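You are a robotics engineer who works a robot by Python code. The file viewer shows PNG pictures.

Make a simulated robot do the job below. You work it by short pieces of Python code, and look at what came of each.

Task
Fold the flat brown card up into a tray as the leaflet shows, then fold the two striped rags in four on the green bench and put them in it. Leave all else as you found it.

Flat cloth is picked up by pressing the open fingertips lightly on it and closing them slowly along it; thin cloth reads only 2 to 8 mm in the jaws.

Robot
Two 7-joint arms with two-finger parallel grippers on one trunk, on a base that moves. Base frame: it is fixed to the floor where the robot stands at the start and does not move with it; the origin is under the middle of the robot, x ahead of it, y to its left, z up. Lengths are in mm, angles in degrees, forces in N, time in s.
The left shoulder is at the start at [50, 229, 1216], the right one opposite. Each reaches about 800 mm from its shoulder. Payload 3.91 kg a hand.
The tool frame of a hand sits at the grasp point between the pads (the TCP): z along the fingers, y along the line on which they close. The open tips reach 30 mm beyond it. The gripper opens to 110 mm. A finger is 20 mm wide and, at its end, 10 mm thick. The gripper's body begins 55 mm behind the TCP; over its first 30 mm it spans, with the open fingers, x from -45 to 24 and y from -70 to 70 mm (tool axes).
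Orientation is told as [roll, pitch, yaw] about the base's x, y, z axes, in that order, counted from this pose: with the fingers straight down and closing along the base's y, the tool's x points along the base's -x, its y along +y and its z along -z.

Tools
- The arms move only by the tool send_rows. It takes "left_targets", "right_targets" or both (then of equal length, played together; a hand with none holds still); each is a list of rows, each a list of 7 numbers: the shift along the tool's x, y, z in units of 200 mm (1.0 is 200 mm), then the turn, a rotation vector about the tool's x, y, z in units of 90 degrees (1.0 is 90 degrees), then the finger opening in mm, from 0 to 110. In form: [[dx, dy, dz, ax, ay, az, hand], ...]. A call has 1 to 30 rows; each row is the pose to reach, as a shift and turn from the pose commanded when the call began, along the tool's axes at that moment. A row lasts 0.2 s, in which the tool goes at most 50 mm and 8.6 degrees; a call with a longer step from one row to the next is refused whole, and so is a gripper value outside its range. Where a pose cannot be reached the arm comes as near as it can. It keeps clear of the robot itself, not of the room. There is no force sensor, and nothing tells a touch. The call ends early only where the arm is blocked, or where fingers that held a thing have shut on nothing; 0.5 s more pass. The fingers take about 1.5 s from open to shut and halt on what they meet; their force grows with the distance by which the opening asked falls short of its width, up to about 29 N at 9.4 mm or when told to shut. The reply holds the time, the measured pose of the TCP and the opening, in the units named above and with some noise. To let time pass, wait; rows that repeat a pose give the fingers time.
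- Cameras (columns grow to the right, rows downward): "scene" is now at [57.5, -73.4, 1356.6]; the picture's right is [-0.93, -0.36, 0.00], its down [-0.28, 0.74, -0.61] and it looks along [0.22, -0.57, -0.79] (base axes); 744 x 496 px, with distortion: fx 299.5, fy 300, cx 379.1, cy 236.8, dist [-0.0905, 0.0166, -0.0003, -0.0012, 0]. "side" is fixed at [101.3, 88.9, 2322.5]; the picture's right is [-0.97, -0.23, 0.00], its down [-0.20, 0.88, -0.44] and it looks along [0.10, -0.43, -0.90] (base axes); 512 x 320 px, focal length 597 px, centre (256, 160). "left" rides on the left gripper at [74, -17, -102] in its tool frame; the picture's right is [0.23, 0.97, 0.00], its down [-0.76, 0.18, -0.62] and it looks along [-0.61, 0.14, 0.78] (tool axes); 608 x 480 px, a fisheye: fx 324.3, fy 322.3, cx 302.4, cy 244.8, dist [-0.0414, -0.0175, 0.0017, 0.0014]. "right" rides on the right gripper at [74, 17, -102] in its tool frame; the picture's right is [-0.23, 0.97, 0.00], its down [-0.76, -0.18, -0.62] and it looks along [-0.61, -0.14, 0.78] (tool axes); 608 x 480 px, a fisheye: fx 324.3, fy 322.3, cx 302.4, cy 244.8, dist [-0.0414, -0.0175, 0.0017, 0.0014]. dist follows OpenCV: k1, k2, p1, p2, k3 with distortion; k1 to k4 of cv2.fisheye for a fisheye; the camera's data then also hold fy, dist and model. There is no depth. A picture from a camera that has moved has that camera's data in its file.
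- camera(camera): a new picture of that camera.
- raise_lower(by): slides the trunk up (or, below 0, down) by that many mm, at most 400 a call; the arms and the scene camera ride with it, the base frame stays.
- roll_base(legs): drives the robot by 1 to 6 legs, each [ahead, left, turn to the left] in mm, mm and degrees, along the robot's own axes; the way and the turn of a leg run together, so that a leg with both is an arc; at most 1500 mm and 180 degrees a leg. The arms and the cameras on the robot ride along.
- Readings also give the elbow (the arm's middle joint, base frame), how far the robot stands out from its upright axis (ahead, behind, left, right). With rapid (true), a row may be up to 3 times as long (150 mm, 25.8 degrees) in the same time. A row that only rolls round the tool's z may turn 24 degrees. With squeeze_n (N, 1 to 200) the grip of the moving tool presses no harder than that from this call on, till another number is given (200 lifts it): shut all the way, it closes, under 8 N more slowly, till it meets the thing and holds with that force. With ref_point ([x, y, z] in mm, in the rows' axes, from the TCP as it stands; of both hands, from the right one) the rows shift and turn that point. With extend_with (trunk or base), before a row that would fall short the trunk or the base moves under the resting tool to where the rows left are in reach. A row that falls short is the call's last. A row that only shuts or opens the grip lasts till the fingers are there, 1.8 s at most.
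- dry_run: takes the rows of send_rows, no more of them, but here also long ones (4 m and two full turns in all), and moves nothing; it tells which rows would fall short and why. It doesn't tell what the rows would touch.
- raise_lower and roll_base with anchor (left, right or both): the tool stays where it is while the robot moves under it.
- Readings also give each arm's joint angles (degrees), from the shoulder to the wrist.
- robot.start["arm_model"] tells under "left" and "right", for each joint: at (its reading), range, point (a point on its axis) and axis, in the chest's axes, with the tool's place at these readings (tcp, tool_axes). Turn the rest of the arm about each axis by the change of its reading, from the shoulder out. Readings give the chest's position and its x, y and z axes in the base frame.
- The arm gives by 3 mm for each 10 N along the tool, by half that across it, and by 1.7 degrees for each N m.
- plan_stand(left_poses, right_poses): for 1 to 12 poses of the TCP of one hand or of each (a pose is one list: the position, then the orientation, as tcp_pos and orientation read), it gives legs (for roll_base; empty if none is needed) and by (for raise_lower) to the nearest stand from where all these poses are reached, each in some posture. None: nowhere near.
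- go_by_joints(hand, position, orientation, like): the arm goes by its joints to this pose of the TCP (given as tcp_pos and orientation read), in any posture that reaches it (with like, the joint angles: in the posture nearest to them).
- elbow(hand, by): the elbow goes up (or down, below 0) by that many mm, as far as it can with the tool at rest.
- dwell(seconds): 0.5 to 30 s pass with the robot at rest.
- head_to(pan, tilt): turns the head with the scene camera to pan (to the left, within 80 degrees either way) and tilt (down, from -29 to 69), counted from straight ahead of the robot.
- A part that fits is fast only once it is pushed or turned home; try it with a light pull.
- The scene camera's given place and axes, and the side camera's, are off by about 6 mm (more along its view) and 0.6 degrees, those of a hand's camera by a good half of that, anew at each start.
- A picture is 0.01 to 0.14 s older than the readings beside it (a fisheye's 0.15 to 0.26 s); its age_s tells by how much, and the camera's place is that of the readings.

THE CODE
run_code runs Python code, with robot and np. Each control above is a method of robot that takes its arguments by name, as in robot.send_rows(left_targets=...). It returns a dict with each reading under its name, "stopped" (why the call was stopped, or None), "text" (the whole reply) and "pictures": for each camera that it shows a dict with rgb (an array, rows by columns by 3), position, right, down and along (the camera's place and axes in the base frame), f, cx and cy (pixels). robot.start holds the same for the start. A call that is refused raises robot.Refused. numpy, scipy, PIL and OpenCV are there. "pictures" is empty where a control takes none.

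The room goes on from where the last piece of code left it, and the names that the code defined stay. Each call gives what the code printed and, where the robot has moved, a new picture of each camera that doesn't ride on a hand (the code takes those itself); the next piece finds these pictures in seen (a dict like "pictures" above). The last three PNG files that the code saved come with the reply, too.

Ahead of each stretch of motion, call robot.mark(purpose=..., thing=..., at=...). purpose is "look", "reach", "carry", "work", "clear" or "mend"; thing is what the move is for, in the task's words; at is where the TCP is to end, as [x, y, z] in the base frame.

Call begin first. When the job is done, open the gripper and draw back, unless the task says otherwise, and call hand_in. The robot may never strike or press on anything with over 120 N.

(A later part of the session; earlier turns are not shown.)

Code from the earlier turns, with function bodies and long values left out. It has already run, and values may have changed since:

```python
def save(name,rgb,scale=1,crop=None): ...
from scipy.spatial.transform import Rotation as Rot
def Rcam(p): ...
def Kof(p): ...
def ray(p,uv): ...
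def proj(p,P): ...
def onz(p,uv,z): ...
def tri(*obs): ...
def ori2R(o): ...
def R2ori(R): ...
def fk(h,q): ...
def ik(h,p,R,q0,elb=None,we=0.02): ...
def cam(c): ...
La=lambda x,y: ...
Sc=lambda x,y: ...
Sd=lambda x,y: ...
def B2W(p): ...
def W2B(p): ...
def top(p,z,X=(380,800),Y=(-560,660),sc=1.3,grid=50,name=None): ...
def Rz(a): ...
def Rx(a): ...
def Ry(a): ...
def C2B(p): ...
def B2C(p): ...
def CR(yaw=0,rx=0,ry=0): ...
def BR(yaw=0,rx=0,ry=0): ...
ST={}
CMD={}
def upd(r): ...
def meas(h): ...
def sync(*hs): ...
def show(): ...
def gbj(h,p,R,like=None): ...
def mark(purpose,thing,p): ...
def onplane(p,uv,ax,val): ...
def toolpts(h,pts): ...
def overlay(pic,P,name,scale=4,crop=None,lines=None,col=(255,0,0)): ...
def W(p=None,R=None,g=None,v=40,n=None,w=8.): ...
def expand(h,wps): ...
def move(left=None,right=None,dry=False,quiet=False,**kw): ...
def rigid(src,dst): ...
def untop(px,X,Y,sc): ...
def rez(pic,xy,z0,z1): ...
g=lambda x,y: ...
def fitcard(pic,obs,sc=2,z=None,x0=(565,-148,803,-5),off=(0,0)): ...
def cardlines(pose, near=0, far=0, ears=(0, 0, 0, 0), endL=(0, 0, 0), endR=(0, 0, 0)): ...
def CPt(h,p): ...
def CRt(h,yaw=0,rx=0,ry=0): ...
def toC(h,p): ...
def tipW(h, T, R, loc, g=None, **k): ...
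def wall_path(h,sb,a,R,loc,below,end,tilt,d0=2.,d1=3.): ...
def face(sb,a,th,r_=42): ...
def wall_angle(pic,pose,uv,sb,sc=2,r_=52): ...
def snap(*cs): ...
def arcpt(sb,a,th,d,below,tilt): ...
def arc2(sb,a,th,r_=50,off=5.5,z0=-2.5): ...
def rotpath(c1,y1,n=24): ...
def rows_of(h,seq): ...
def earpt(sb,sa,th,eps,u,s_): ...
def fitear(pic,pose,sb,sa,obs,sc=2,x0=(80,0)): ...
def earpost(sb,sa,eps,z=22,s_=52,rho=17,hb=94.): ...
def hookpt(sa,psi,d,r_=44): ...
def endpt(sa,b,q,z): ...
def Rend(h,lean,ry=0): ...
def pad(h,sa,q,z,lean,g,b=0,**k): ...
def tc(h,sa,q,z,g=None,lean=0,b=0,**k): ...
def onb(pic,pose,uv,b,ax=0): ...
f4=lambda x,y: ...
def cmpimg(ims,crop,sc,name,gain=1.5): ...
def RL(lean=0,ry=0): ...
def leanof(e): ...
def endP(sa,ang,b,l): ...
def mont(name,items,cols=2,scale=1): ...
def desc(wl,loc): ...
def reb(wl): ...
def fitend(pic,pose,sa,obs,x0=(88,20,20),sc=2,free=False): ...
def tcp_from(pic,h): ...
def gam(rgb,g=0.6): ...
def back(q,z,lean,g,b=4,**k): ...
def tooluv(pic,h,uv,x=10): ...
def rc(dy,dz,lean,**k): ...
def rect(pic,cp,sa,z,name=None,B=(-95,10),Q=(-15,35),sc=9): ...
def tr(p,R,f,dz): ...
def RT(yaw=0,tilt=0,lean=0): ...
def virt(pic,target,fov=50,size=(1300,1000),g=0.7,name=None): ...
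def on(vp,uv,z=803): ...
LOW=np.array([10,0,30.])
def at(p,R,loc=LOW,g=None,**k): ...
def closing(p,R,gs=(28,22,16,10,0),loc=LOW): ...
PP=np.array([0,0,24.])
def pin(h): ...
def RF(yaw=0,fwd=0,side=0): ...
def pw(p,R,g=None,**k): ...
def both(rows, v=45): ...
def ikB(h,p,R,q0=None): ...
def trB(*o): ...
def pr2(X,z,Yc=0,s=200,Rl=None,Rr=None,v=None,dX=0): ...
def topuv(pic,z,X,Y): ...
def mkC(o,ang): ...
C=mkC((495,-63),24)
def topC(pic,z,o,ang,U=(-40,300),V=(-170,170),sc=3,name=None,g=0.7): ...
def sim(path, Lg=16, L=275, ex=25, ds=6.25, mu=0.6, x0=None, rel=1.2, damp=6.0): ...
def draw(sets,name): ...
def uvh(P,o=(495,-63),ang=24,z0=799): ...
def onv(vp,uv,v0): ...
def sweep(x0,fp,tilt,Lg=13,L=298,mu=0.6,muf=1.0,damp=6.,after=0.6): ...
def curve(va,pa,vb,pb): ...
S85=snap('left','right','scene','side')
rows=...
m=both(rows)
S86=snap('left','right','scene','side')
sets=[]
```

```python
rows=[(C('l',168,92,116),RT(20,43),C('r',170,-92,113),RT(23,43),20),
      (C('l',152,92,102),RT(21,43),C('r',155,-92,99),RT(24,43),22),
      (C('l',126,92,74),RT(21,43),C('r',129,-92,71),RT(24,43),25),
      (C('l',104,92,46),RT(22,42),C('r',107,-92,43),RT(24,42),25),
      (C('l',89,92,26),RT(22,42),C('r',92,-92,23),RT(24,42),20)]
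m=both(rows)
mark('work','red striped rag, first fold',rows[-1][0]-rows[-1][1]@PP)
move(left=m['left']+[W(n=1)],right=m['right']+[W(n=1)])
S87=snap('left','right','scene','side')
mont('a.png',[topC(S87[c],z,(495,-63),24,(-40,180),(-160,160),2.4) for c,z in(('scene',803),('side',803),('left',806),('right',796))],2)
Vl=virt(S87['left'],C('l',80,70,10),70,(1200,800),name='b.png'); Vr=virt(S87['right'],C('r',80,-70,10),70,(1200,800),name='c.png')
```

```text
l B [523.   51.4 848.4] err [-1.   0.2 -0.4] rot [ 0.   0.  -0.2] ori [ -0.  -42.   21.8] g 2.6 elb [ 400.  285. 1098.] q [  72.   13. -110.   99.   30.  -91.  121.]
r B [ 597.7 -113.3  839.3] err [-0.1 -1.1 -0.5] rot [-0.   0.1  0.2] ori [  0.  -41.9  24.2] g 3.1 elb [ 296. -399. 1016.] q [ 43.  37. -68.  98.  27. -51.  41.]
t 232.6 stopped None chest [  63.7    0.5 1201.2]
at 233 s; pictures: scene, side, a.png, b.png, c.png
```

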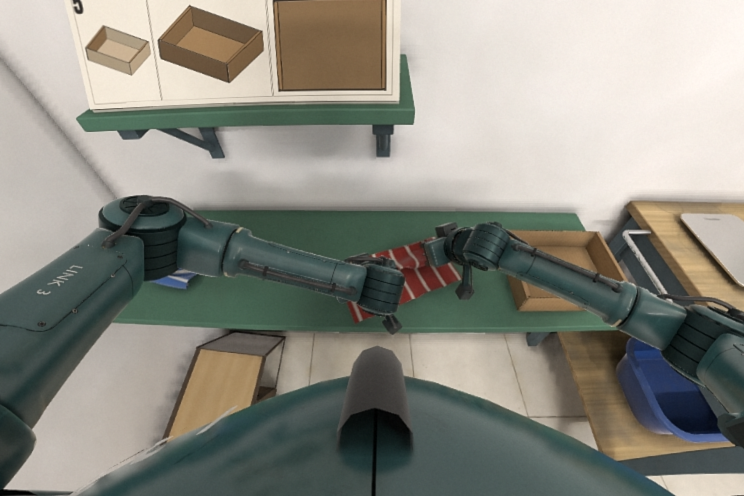

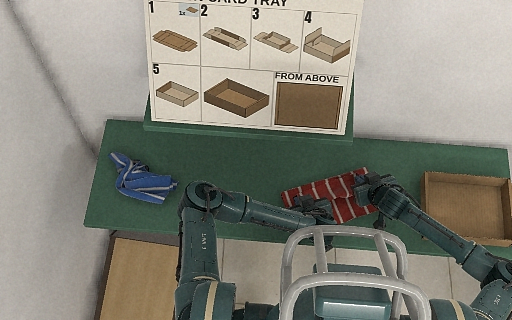

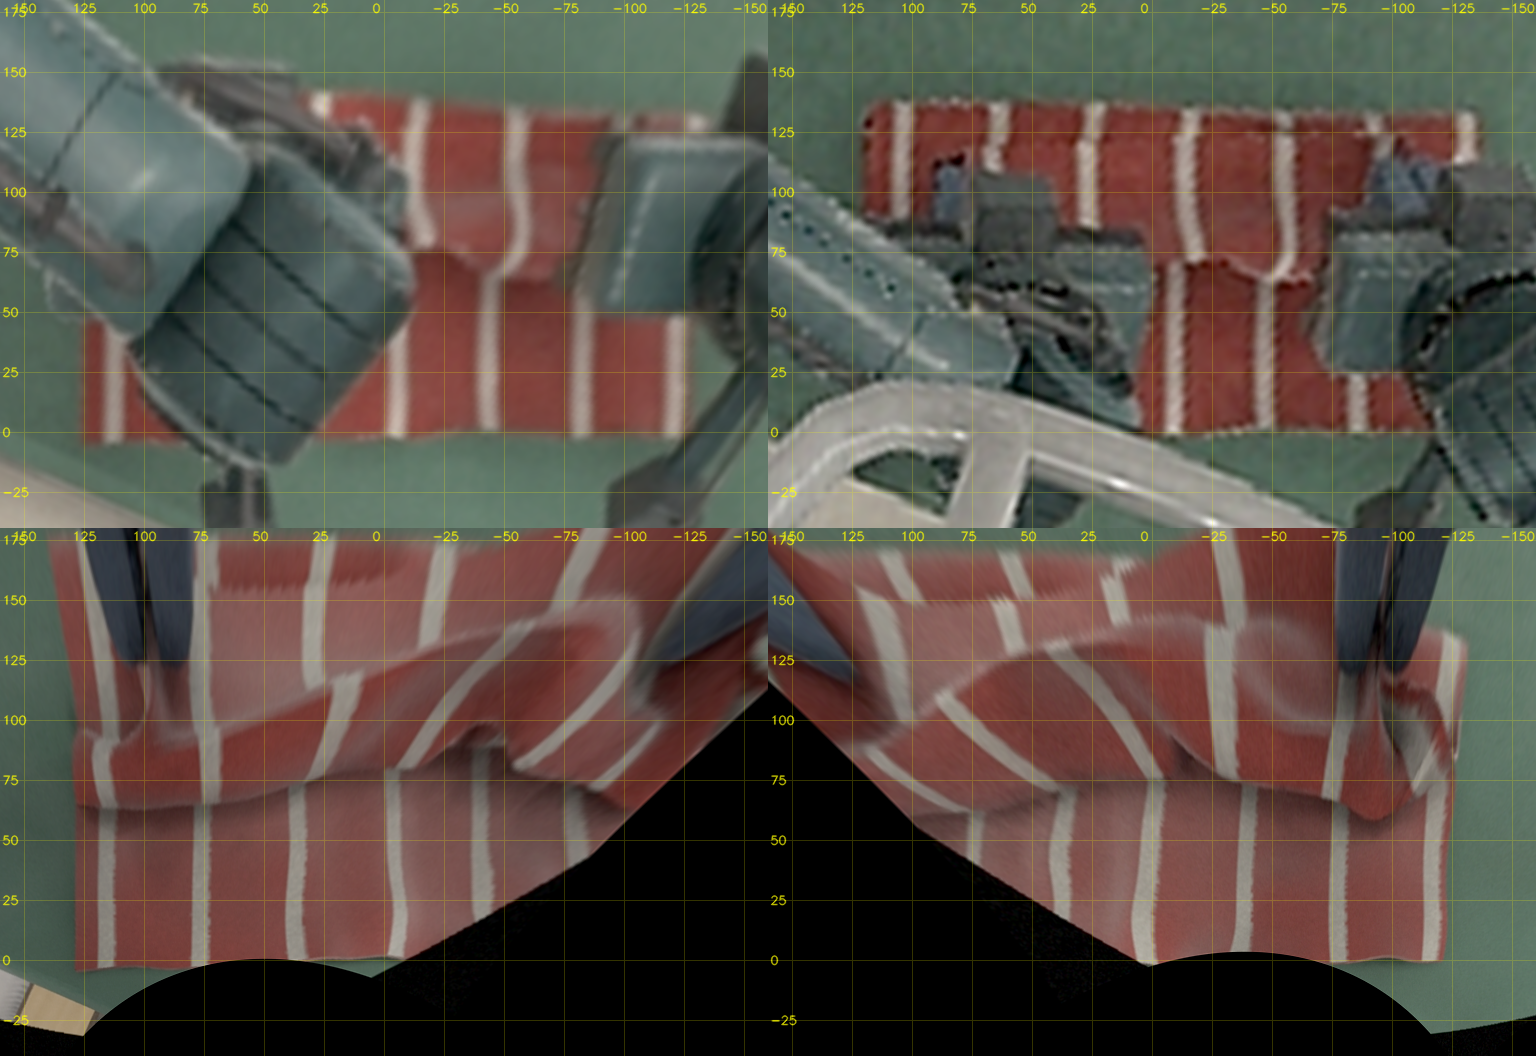

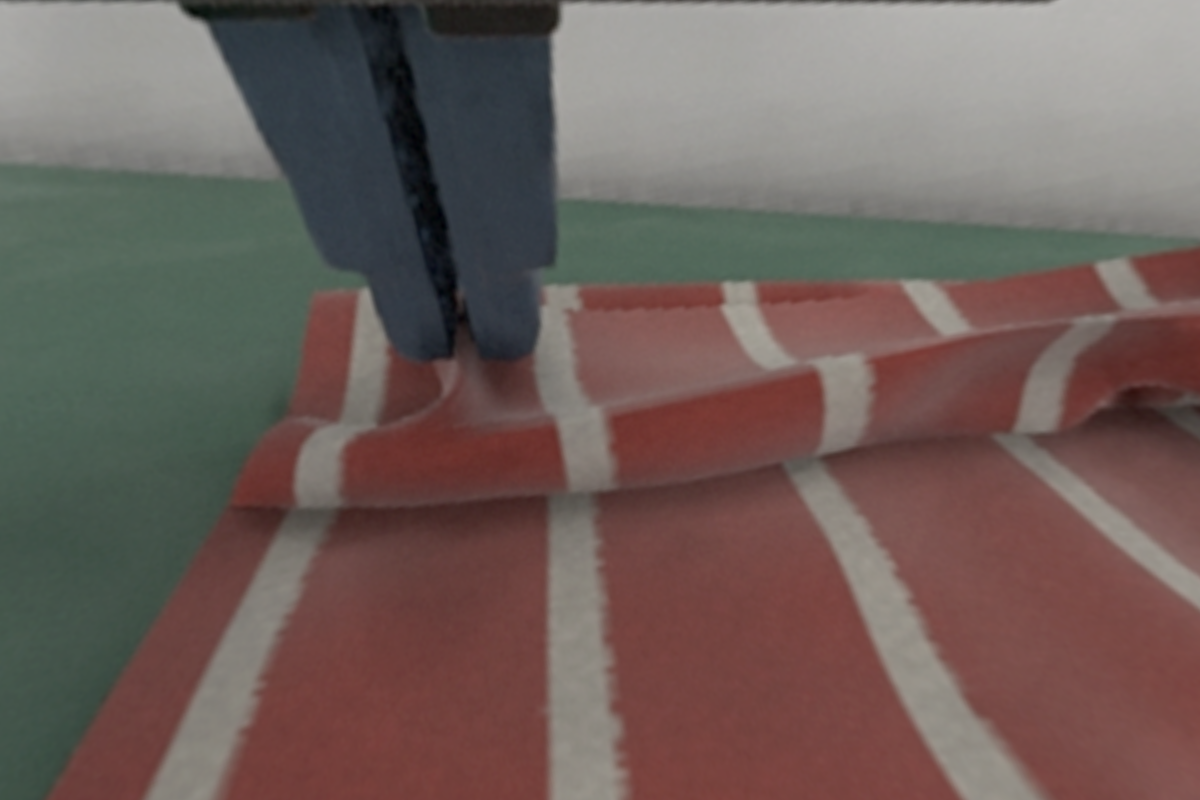

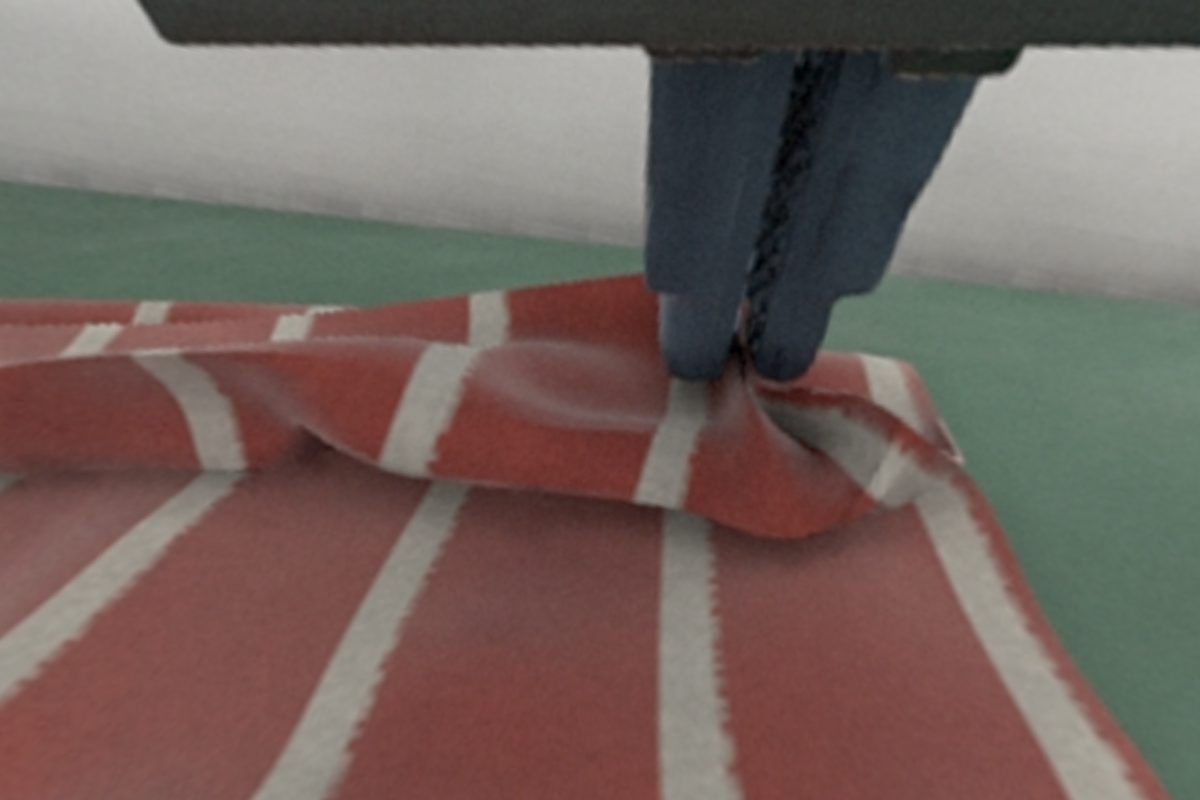

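```python
RL=RT(22,46); RR=RT(24,46)
m=both([(C('l',74,92,24),RL,C('r',70,-92,21),RR,12)])
mark('work','red striped rag, first fold',C('l',74,92,24)-RL@PP)
move(**m,quiet=True)
mark('clear','red striped rag',C('l',45,96,48)-RL@PP)
move(left=[pw(C('l',73,95,24),RL,14),pw(C('l',66,98,25),RL,26),pw(C('l',55,98,33),RL,30),pw(C('l',42,96,48),RL,30),W(n=2)],
     right=[pw(C('r',69,-95,21),RR,14),pw(C('r',62,-98,22),RR,26),pw(C('r',52,-98,31),RR,30),pw(C('r',42,-96,46),RR,30),W(n=2)])
S88=snap('left','right','scene','side')
mont('a.png',[topC(S88[c],z,(495,-63),24,(-40,180),(-160,160),2.4) for c,z in(('scene',803),('side',803),('left',806),('right',796))],2)
Vl=virt(S88['left'],C('l',70,70,10),70,(1200,800),name='b.png'); Vr=virt(S88['right'],C('r',70,-70,10),70,(1200,800),name='c.png')
```

```text
l B [477.8  35.8 869.2] err [-0.5  0.5 -0.5] rot [0.2 0.1 0.1] ori [  0.3 -46.   21.9] g 29.9 elb [ 402.  265. 1093.] q [  71.   10. -111.  107.   28. -102.  127.]
r B [ 552.4 -137.6  861.4] err [-0.2 -1.  -0.3] rot [ 0.   0.  -0.2] ori [  0.  -46.   23.8] g 29.6 elb [ 260. -441. 1026.] q [ 37.  47. -66. 111.  20. -51.  48.]
t 234.8 stopped None chest [  63.9    0.8 1200.7]
at 235 s; pictures: scene, side, a.png, b.png, c.png
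```

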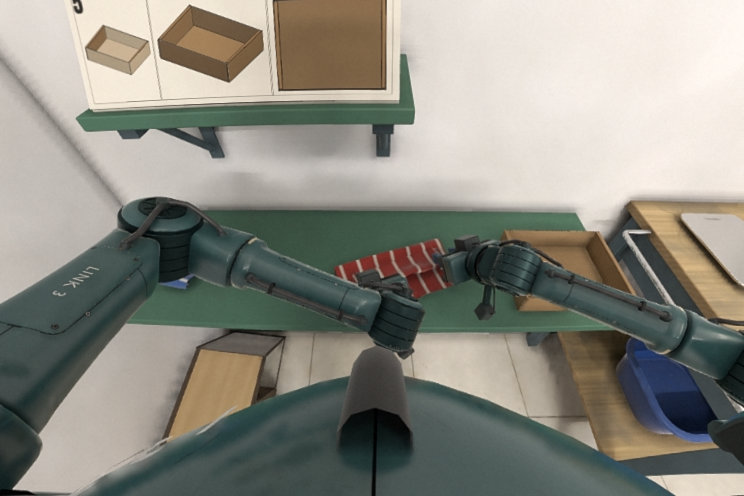

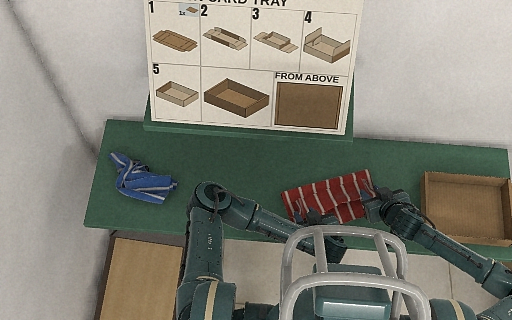

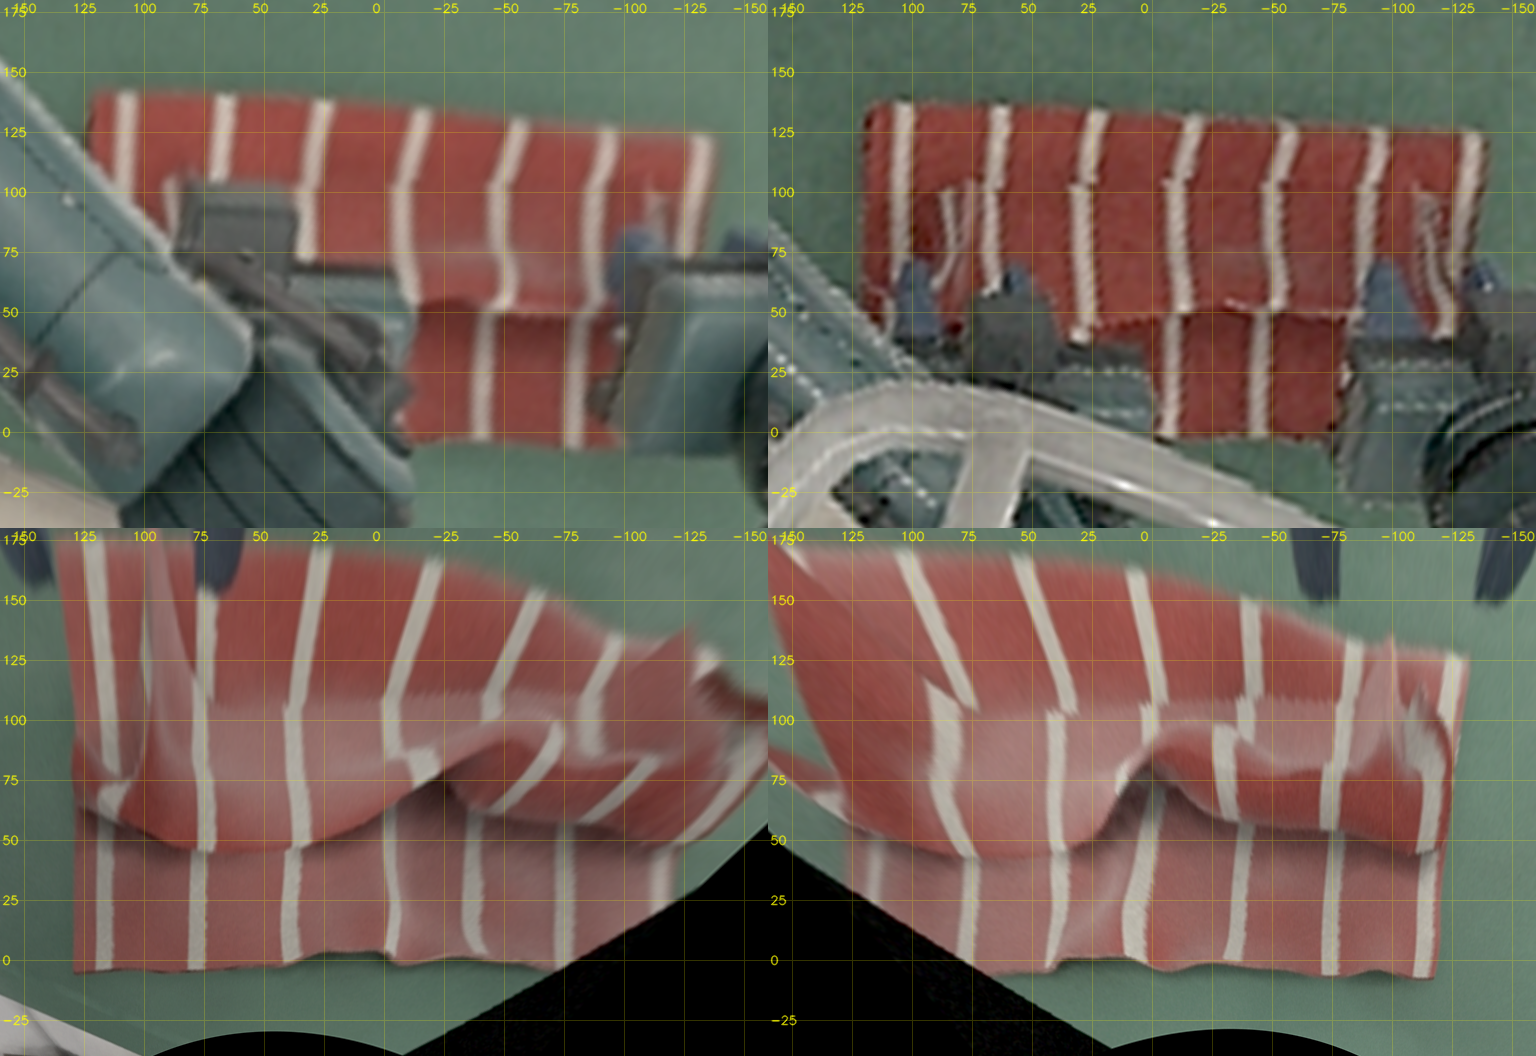

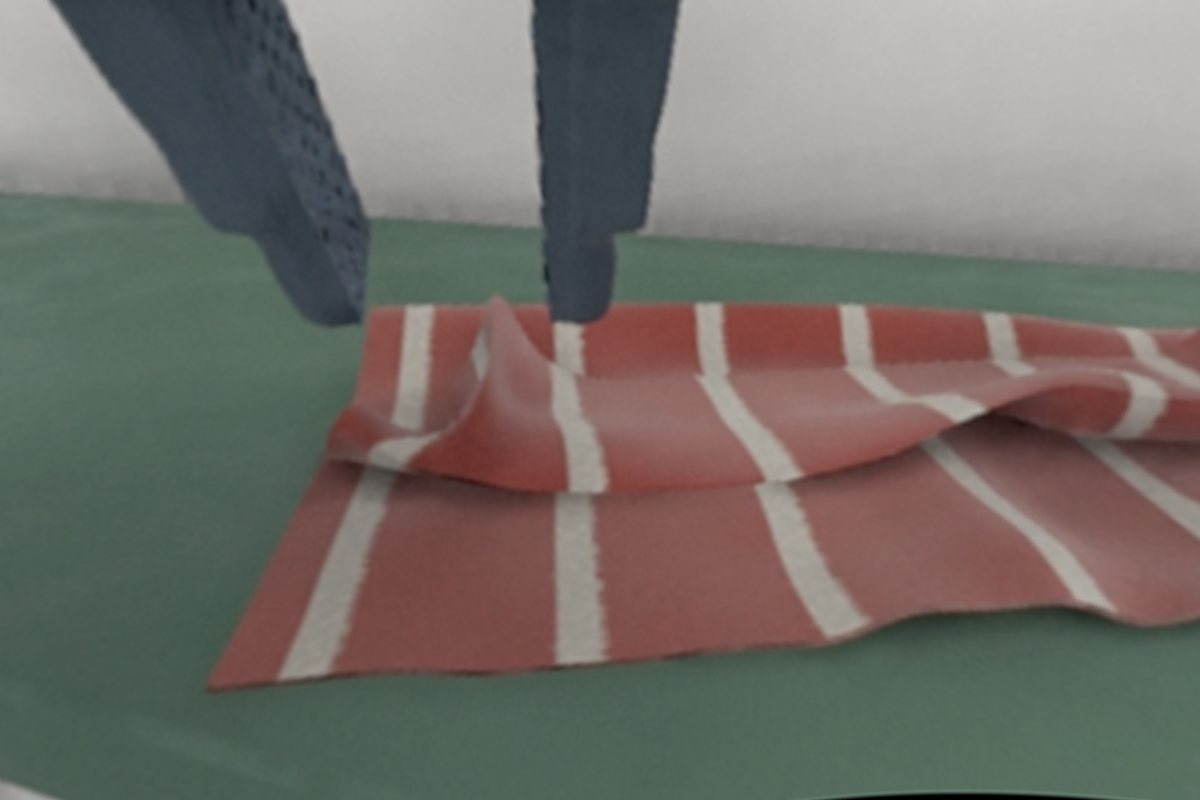

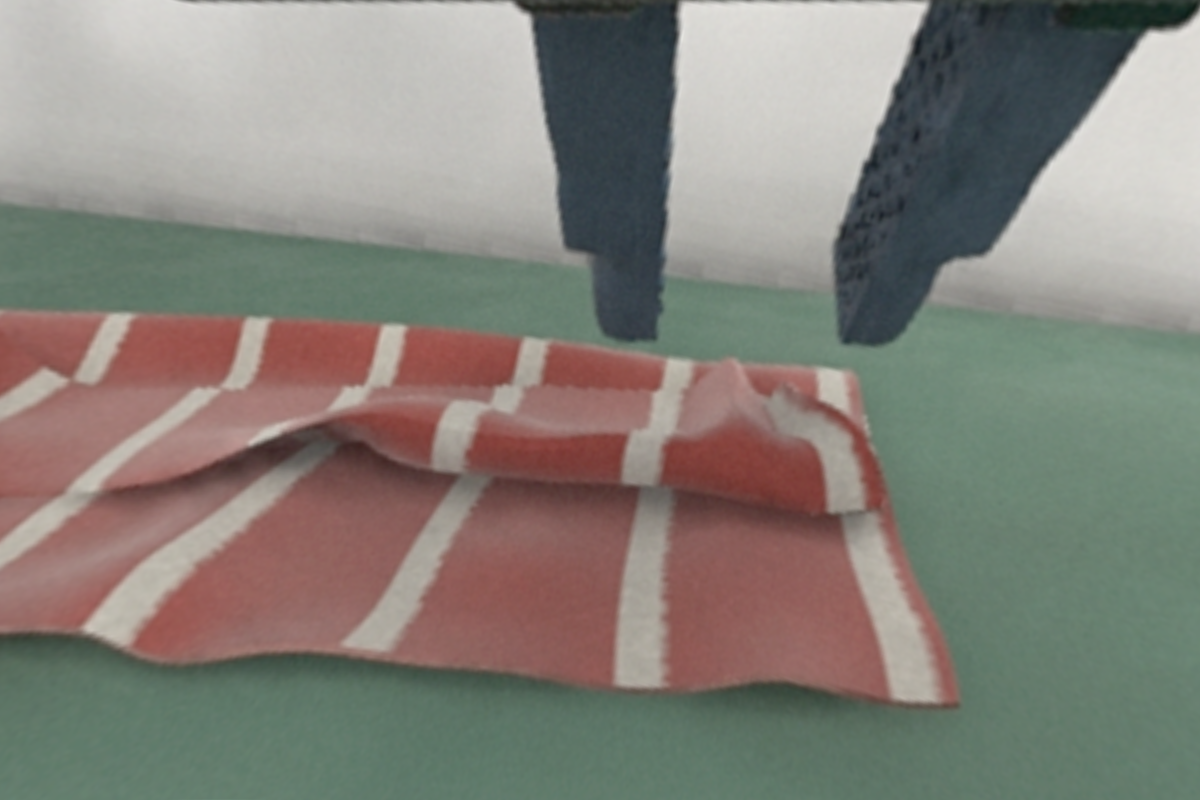

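```python
def onu(vp,uv,u0):
    a=uvh(on(vp,uv,800)); o=uvh(W2B(vp['position'])); t=(u0-o[0])/(a[0]-o[0]); return (o+t*(a-o)).round(1)
for u0 in(95,100,105): print(u0,'L peak',onu(Vl,(497,297),u0),'base',onu(Vl,(560,368),u0),onu(Vl,(712,376),u0),'R peak',onu(Vr,(733,360),u0),onu(Vr,(785,385),u0),'base',onu(Vr,(665,392),u0))
print({k:v for k,v in ST.items() if 'stand' in k or 'base' in k or 'out' in k})
mont('a.png',[topC(S88['side'],803,(495,-63),24,(20,150),(40,150),7,g=.6),topC(S88['side'],803,(495,-63),24,(20,150),(-150,-40),7,g=.6)],2)
V1=virt(S88['right'],C('l',90,95,10),35,(900,600)); V2=virt(S88['left'],C('r',90,-95,10),35,(900,600)); V3=virt(S88['left'],C('l',90,100,10),35,(900,600)); V4=virt(S88['right'],C('r',90,-100,10),35,(900,600))
mont('b.png',[v['rgb'] for v in(V3,V4,V1,V2)],2)
for h in('left','right'): print([ (j['range']) for j in robot.start['arm_model'][h]['joints']] if 'joints' in robot.start['arm_model'][h] else robot.start['arm_model'][h])
```

```text
95 L peak [95.  92.3 32.5] base [95.  77.9 14.2] [95.  40.1 11. ] R peak [ 95.  -95.6  10.2] [  95.  -108.4    4. ] base [ 95.  -79.4   1.5]
100 L peak [100.   92.5  31. ] base [100.   77.7  12.3] [100.  39.   9.] R peak [100.  -96.1   8.4] [ 100.  -109.3    2.1] base [100.  -79.5  -0.4]
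105 L peak [105.   92.8  29.6] base [105.   77.6  10.4] [105.   37.9   7.1] R peak [105.  -96.7   6.7] [ 105.  -110.2    0.2] base [105.  -79.7  -2.4]
{'stands out': [520.0, 300.0, 320.0, 510.0], "left joints allow a turn about the tool's z of": [330.0, -100.0], "right joints allow a turn about the tool's z of": [190.0, -290.0]}
{'at': [95.11, 2.41, -90.9, 86.68, -84.67, 89.25, -95.63], 'range': [[-66.0, 170.0], [-23.0, 147.0], [-147.0, 147.0], [2.0, 144.0], [-164.0, 164.0], [-115.0, 115.0], [-172.0, 172.0]], 'point': [[50.0, 164.6, 0.0], [50.0, 229.0, 0.0], [142.5, 232.9, 8.3], [359.4, 222.1, 27.3], [388.9, 128.5, 28.5], [409.5, -74.4, 27.1], [409.3, -74.8, -27.9]], 'axis': [[0.0, -1.0, 0.0], [-0.089, 0.0, 0.996], [-0.9951, -0.0421, -0.0889], [0.0884, 0.0158, -0.996], [-0.1009, 0.9949, 0.0068], [0.9949, 0.101, -0.0035], [0.0028, 0.0067, 1.0]], 'slides': [False, False, False, False, False, False, False], 'tcp': [408.9, -75.7, -162.9], 'tool_axes': [[-1.0, -0.0029, 0.0028], [-0.0029, 1.0, -0.0067], [-0.0028, -0.0067, -1.0]]}
{'at': [-30.18, 111.29, 11.97, 126.56, 93.99, -63.91, 43.19], 'range': [[-66.0, 170.0], [-23.0, 147.0], [-147.0, 147.0], [2.0, 144.0], [-164.0, 164.0], [-115.0, 115.0], [-172.0, 172.0]], 'point': [[50.0, -164.6, 0.0], [50.0, -229.0, 0.0], [67.0, -315.7, 29.2], [125.4, -516.3, 90.8], [201.9, -471.3, 49.0], [334.2, -345.8, -42.3], [333.7, -346.0, -97.3]], 'axis': [[0.0, -1.0, 0.0], [-0.8645, 0.0, 0.5027], [0.1825, -0.9318, 0.3138], [0.2789, 0.3551, 0.8922], [0.6487, 0.6155, -0.4477], [0.687, -0.7266, -0.0035], [-0.0088, -0.0036, -1.0]], 'slides': [False, False, False, False, False, False, False], 'tcp': [332.5, -346.5, -232.3], 'tool_axes': [[-1.0, -0.0036, 0.0089], [-0.0036, 1.0, -0.0036], [-0.0088, -0.0036, -1.0]]}
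at 235 s; pictures: a.png, b.png
```

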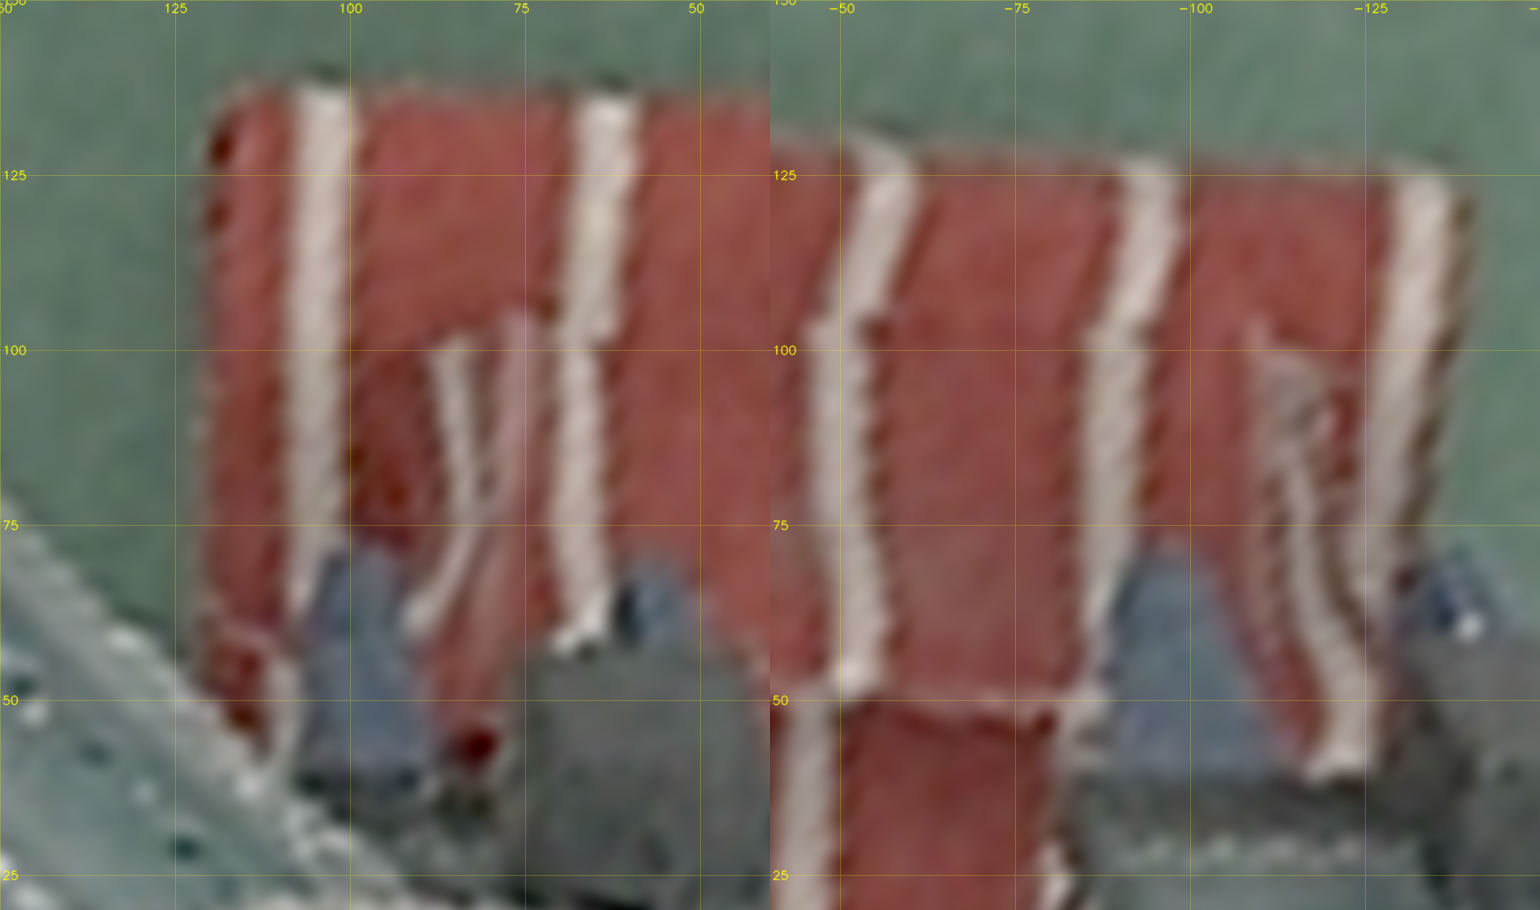

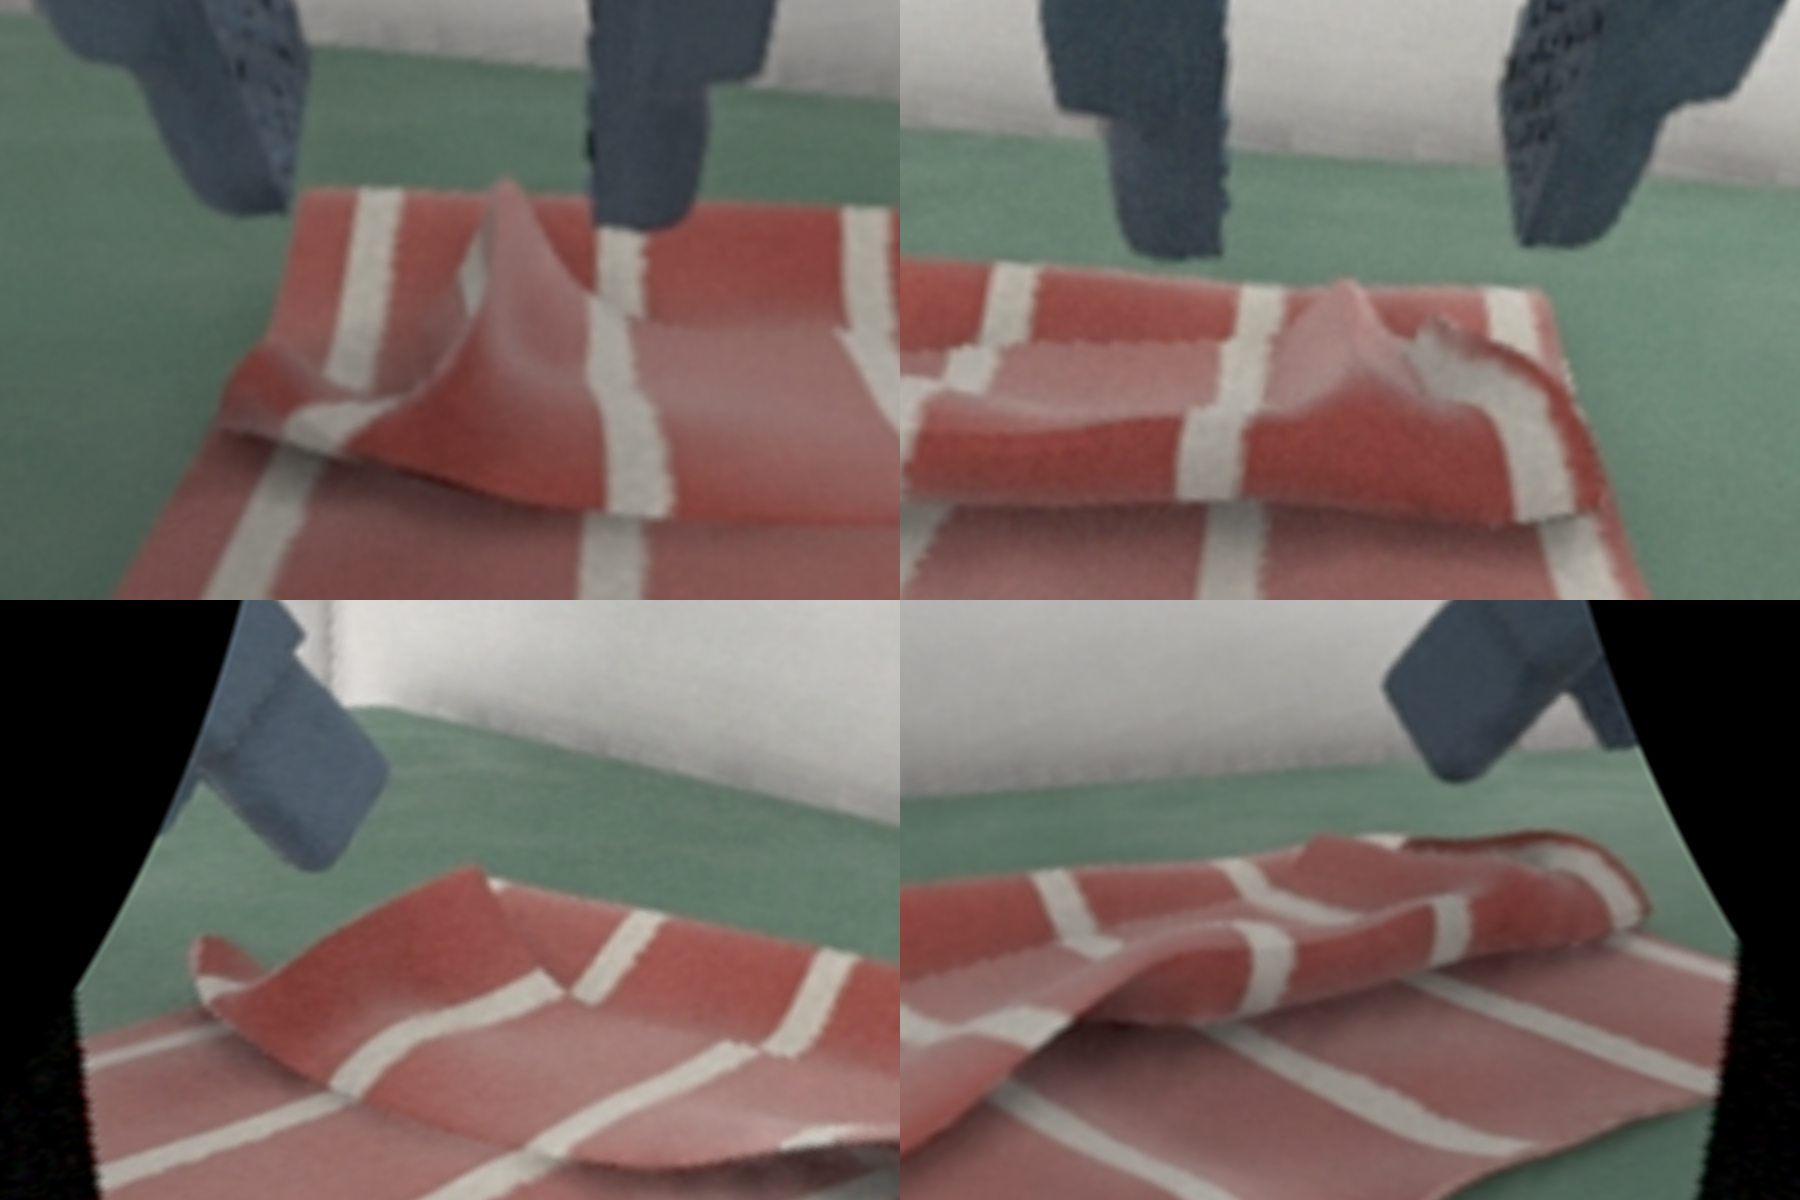

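```python
def CT(u_,v_,z,o=(495,-63),ang=24): a=np.radians(ang); return np.array([o[0]+u_*np.cos(a)-v_*np.sin(a),o[1]+u_*np.sin(a)+v_*np.cos(a),z])
TIP=np.array([0,0,30.])
RL=RT(22,-14); RR=RT(26,-6); pl=CT(92,95,815.5); pr=CT(92,-102,804)
L_=[at(CT(80,96,850),RT(22,10),TIP,30,n=5),at(pl+[0,0,20],RL,TIP,30,n=3),at(pl+[0,0,6],RL,TIP,30,n=1),at(pl,RL,TIP,30,n=1)]
R_=[at(CT(80,-100,842),RT(25,12),TIP,34,n=5),at(pr+[0,0,20],RR,TIP,34,n=3),at(pr+[0,0,6],RR,TIP,34,n=1),at(pr,RR,TIP,34,n=1)]
move(left=L_,right=R_,dry=True)
mark('mend','red striped rag, turned-back end',pl-RL@TIP)
move(left=L_+[W(n=1)],right=R_+[W(n=1)])
S89=snap('left','right')
V3=virt(S89['left'],CT(92,95,815),40,(900,700)); V4=virt(S89['right'],CT(92,-102,803),40,(900,700))
mont('b.png',[V3['rgb'],V4['rgb']],2)
```

```text
10 rows; every row is in reach
l B [547.4  63.9 844.1] err [ 0.3 -0.  -0.5] rot [-0.1 -0.1  0. ] ori [-0.1 13.9 22. ] g 29.9 elb [ 394.  301. 1091.] q [ 68.  17. -87.  68.  86. -83.  72.]
r B [ 622.9 -118.5  833.5] err [-0.5 -1.1 -0.3] rot [ 0.  -0.1  0.1] ori [ 0.   5.9 26.1] g 33.8 elb [ 393. -274. 1071.] q [ 64.  12. -72.  51.  64. -88.  11.]
t 237.8 stopped None chest [  64.     0.9 1200.8]
at 238 s; pictures: scene, side, b.png
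```

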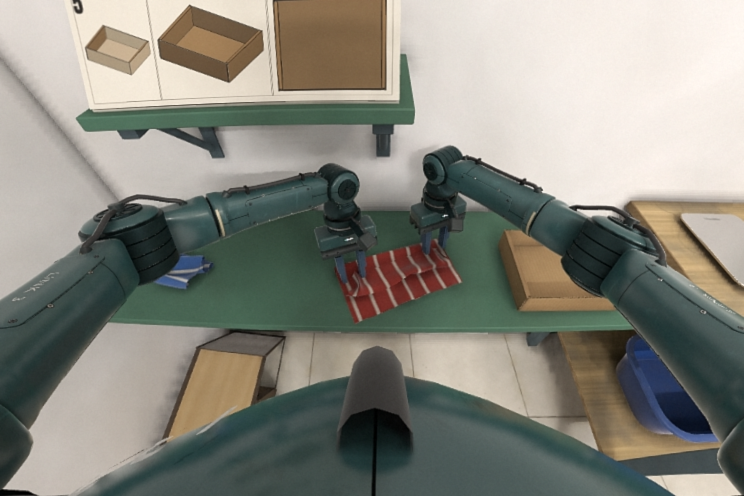

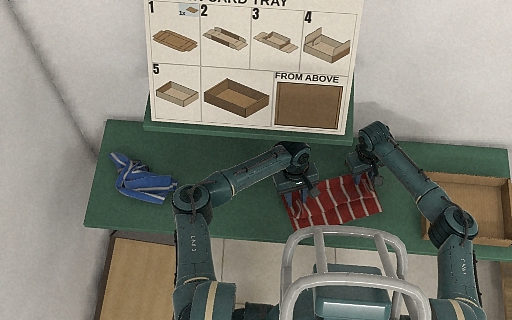

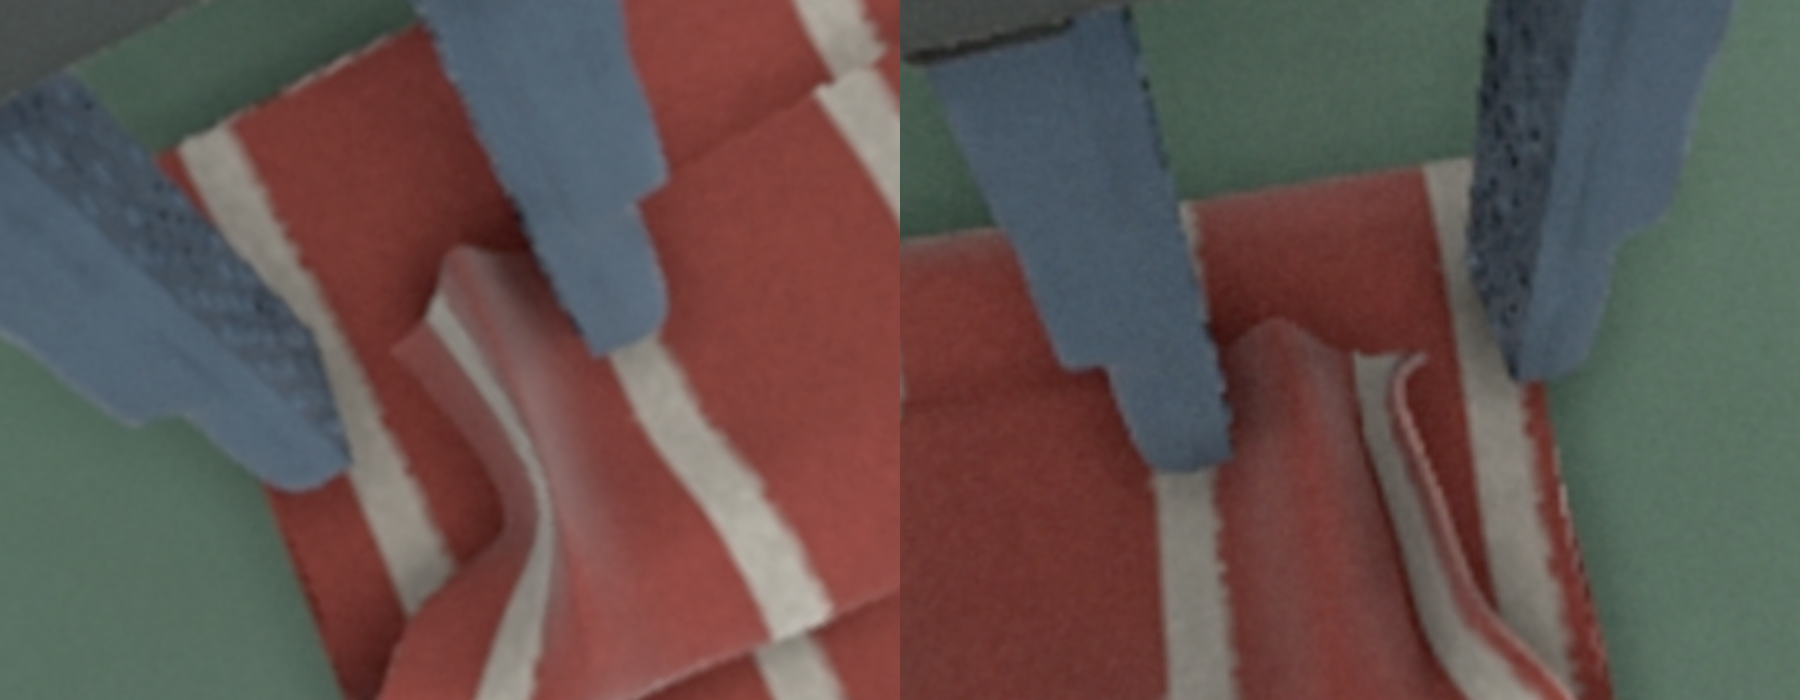

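```python
move(left=[at(pl+[0,0,-0.5],RL,TIP,0),W(n=1)],right=[at(pr+[0,0,-0.5],RR,TIP,0),W(n=1)])
S90=snap('left','right')
V3=virt(S90['left'],CT(92,95,815),40,(900,700)); V4=virt(S90['right'],CT(92,-102,803),40,(900,700))
mont('b.png',[V3['rgb'],V4['rgb']],2)
def two(rows,loc=TIP,v=30):
    L=[];Rr=[]; (pl_,Rl_),(pr_,Rr_)=CMD['left'],CMD['right']
    for r in rows:
        a=at(r[0],r[1],loc); b=at(r[2],r[3],loc); vv=r[4] if len(r)>4 else v
        n=int(np.ceil(max(np.linalg.norm(a['p']-pl_)/vv,np.linalg.norm(b['p']-pr_)/vv,np.degrees(Rot.from_matrix(Rl_.T@a['R']).magnitude())/8,np.degrees(Rot.from_matrix(Rr_.T@b['R']).magnitude())/8,1)-1e-6))
        a.update(n=n,v=50);b.update(n=n,v=50); L.append(a);Rr.append(b); pl_,Rl_,pr_,Rr_=a['p'],a['R'],b['p'],b['R']
    return dict(left=L,right=Rr)
rows=[(CT(86,95,832),RT(20,2),CT(84,-100,822),RT(26,9)),(CT(68,95,848),RT(18,18),CT(64,-100,839),RT(25,24)),(CT(44,95,853),RT(16,34),CT(38,-100,845),RT(24,39)),(CT(22,95,844),RT(14,47),CT(13,-100,837),RT(24,50)),(CT(8,95,828),RT(14,53),CT(-2,-100,822),RT(24,55))]
move(**two(rows),dry=True)
```

```text
l B [547.4  63.8 844.2] err [ 0.3 -0.1  0.1] rot [ 0.  -0.1  0.1] ori [ 0.  13.9 22.1] g 2.1 elb [ 394.  301. 1091.] q [ 68.  17. -87.  68.  86. -83.  72.]
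r B [ 623.7 -118.2  832.9] err [ 0.4 -0.8 -0.4] rot [ 0.1 -0.  -0. ] ori [ 0.1  5.9 26. ] g 0.0 elb [ 393. -273. 1071.] q [ 64.  12. -72.  51.  64. -88.  11.]
t 239.4 stopped None chest [  64.     0.8 1200.8]
12 rows; every row is in reach
at 239 s; pictures: scene, side, b.png
```

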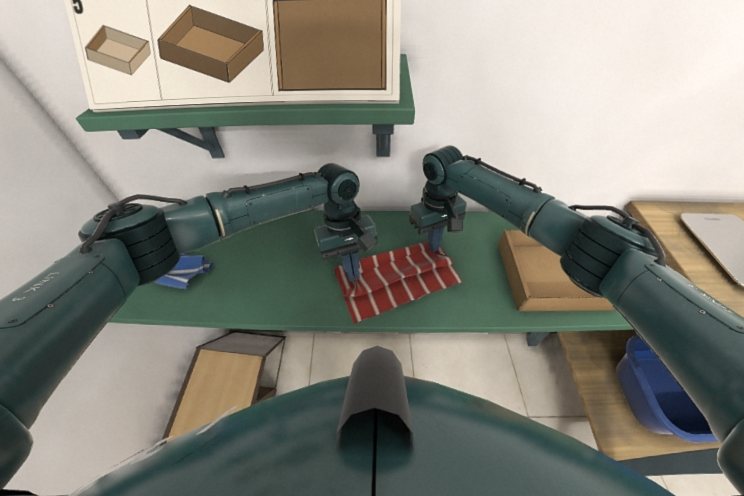

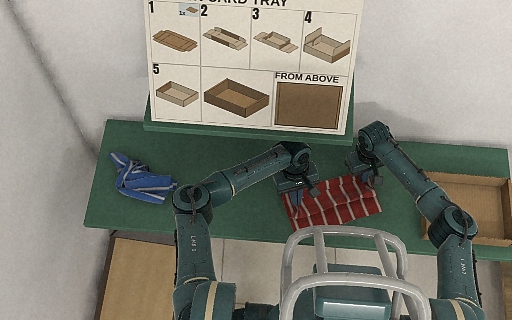

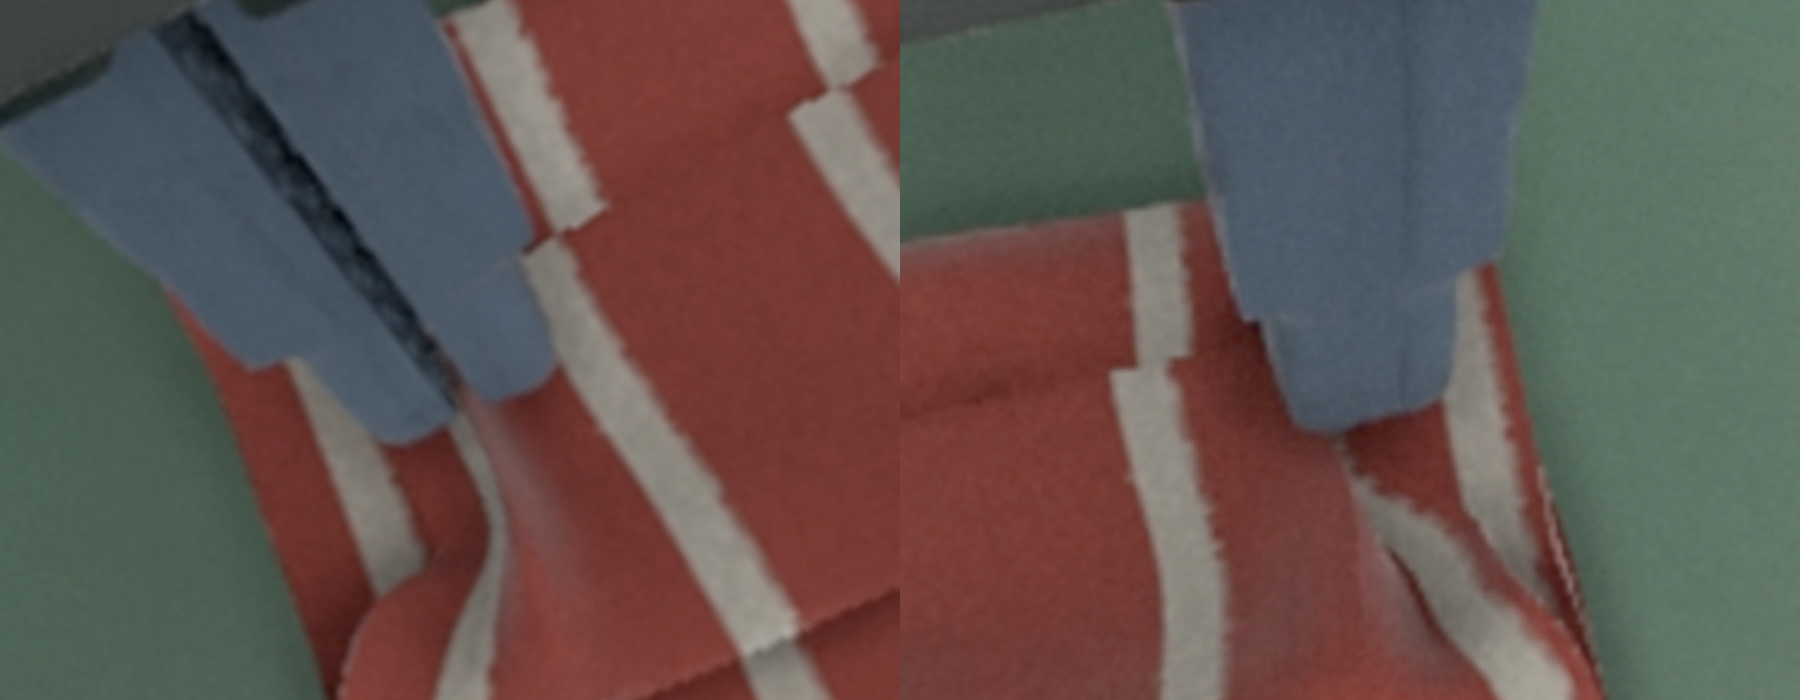

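```python
mark('mend','red striped rag, turned-back end',pr-RR@TIP)
move(right=[at(pr+[0,0,4],RR,TIP,30),at(CT(92,-99,799),RR,TIP,32,n=2),W(n=1)])
S91=snap('right','left')
V4=virt(S91['right'],CT(92,-102,800),40,(900,700)); V2=virt(S91['left'],CT(92,-102,808),30,(900,700))
mont('b.png',[V4['rgb'],V2['rgb']],2)
```

```text
l B [547.1  63.8 844.5] err [-0.  -0.1  0.4] rot [ 0.  -0.1  0. ] ori [ 0.  13.9 22. ] g 2.1 elb [ 394.  301. 1091.] q [ 68.  17. -87.  68.  86. -83.  72.]
r B [ 622.9 -115.6  831. ] err [ 0.7 -1.   2.2] rot [ 0.1 -0.2 -0. ] ori [-0.   5.8 26. ] g 32.0 elb [ 393. -271. 1069.] q [ 64.  12. -72.  50.  64. -88.  11.]
t 240.5 stopped None chest [  63.4    0.8 1200.9]
at 240 s; pictures: scene, side, b.png
```

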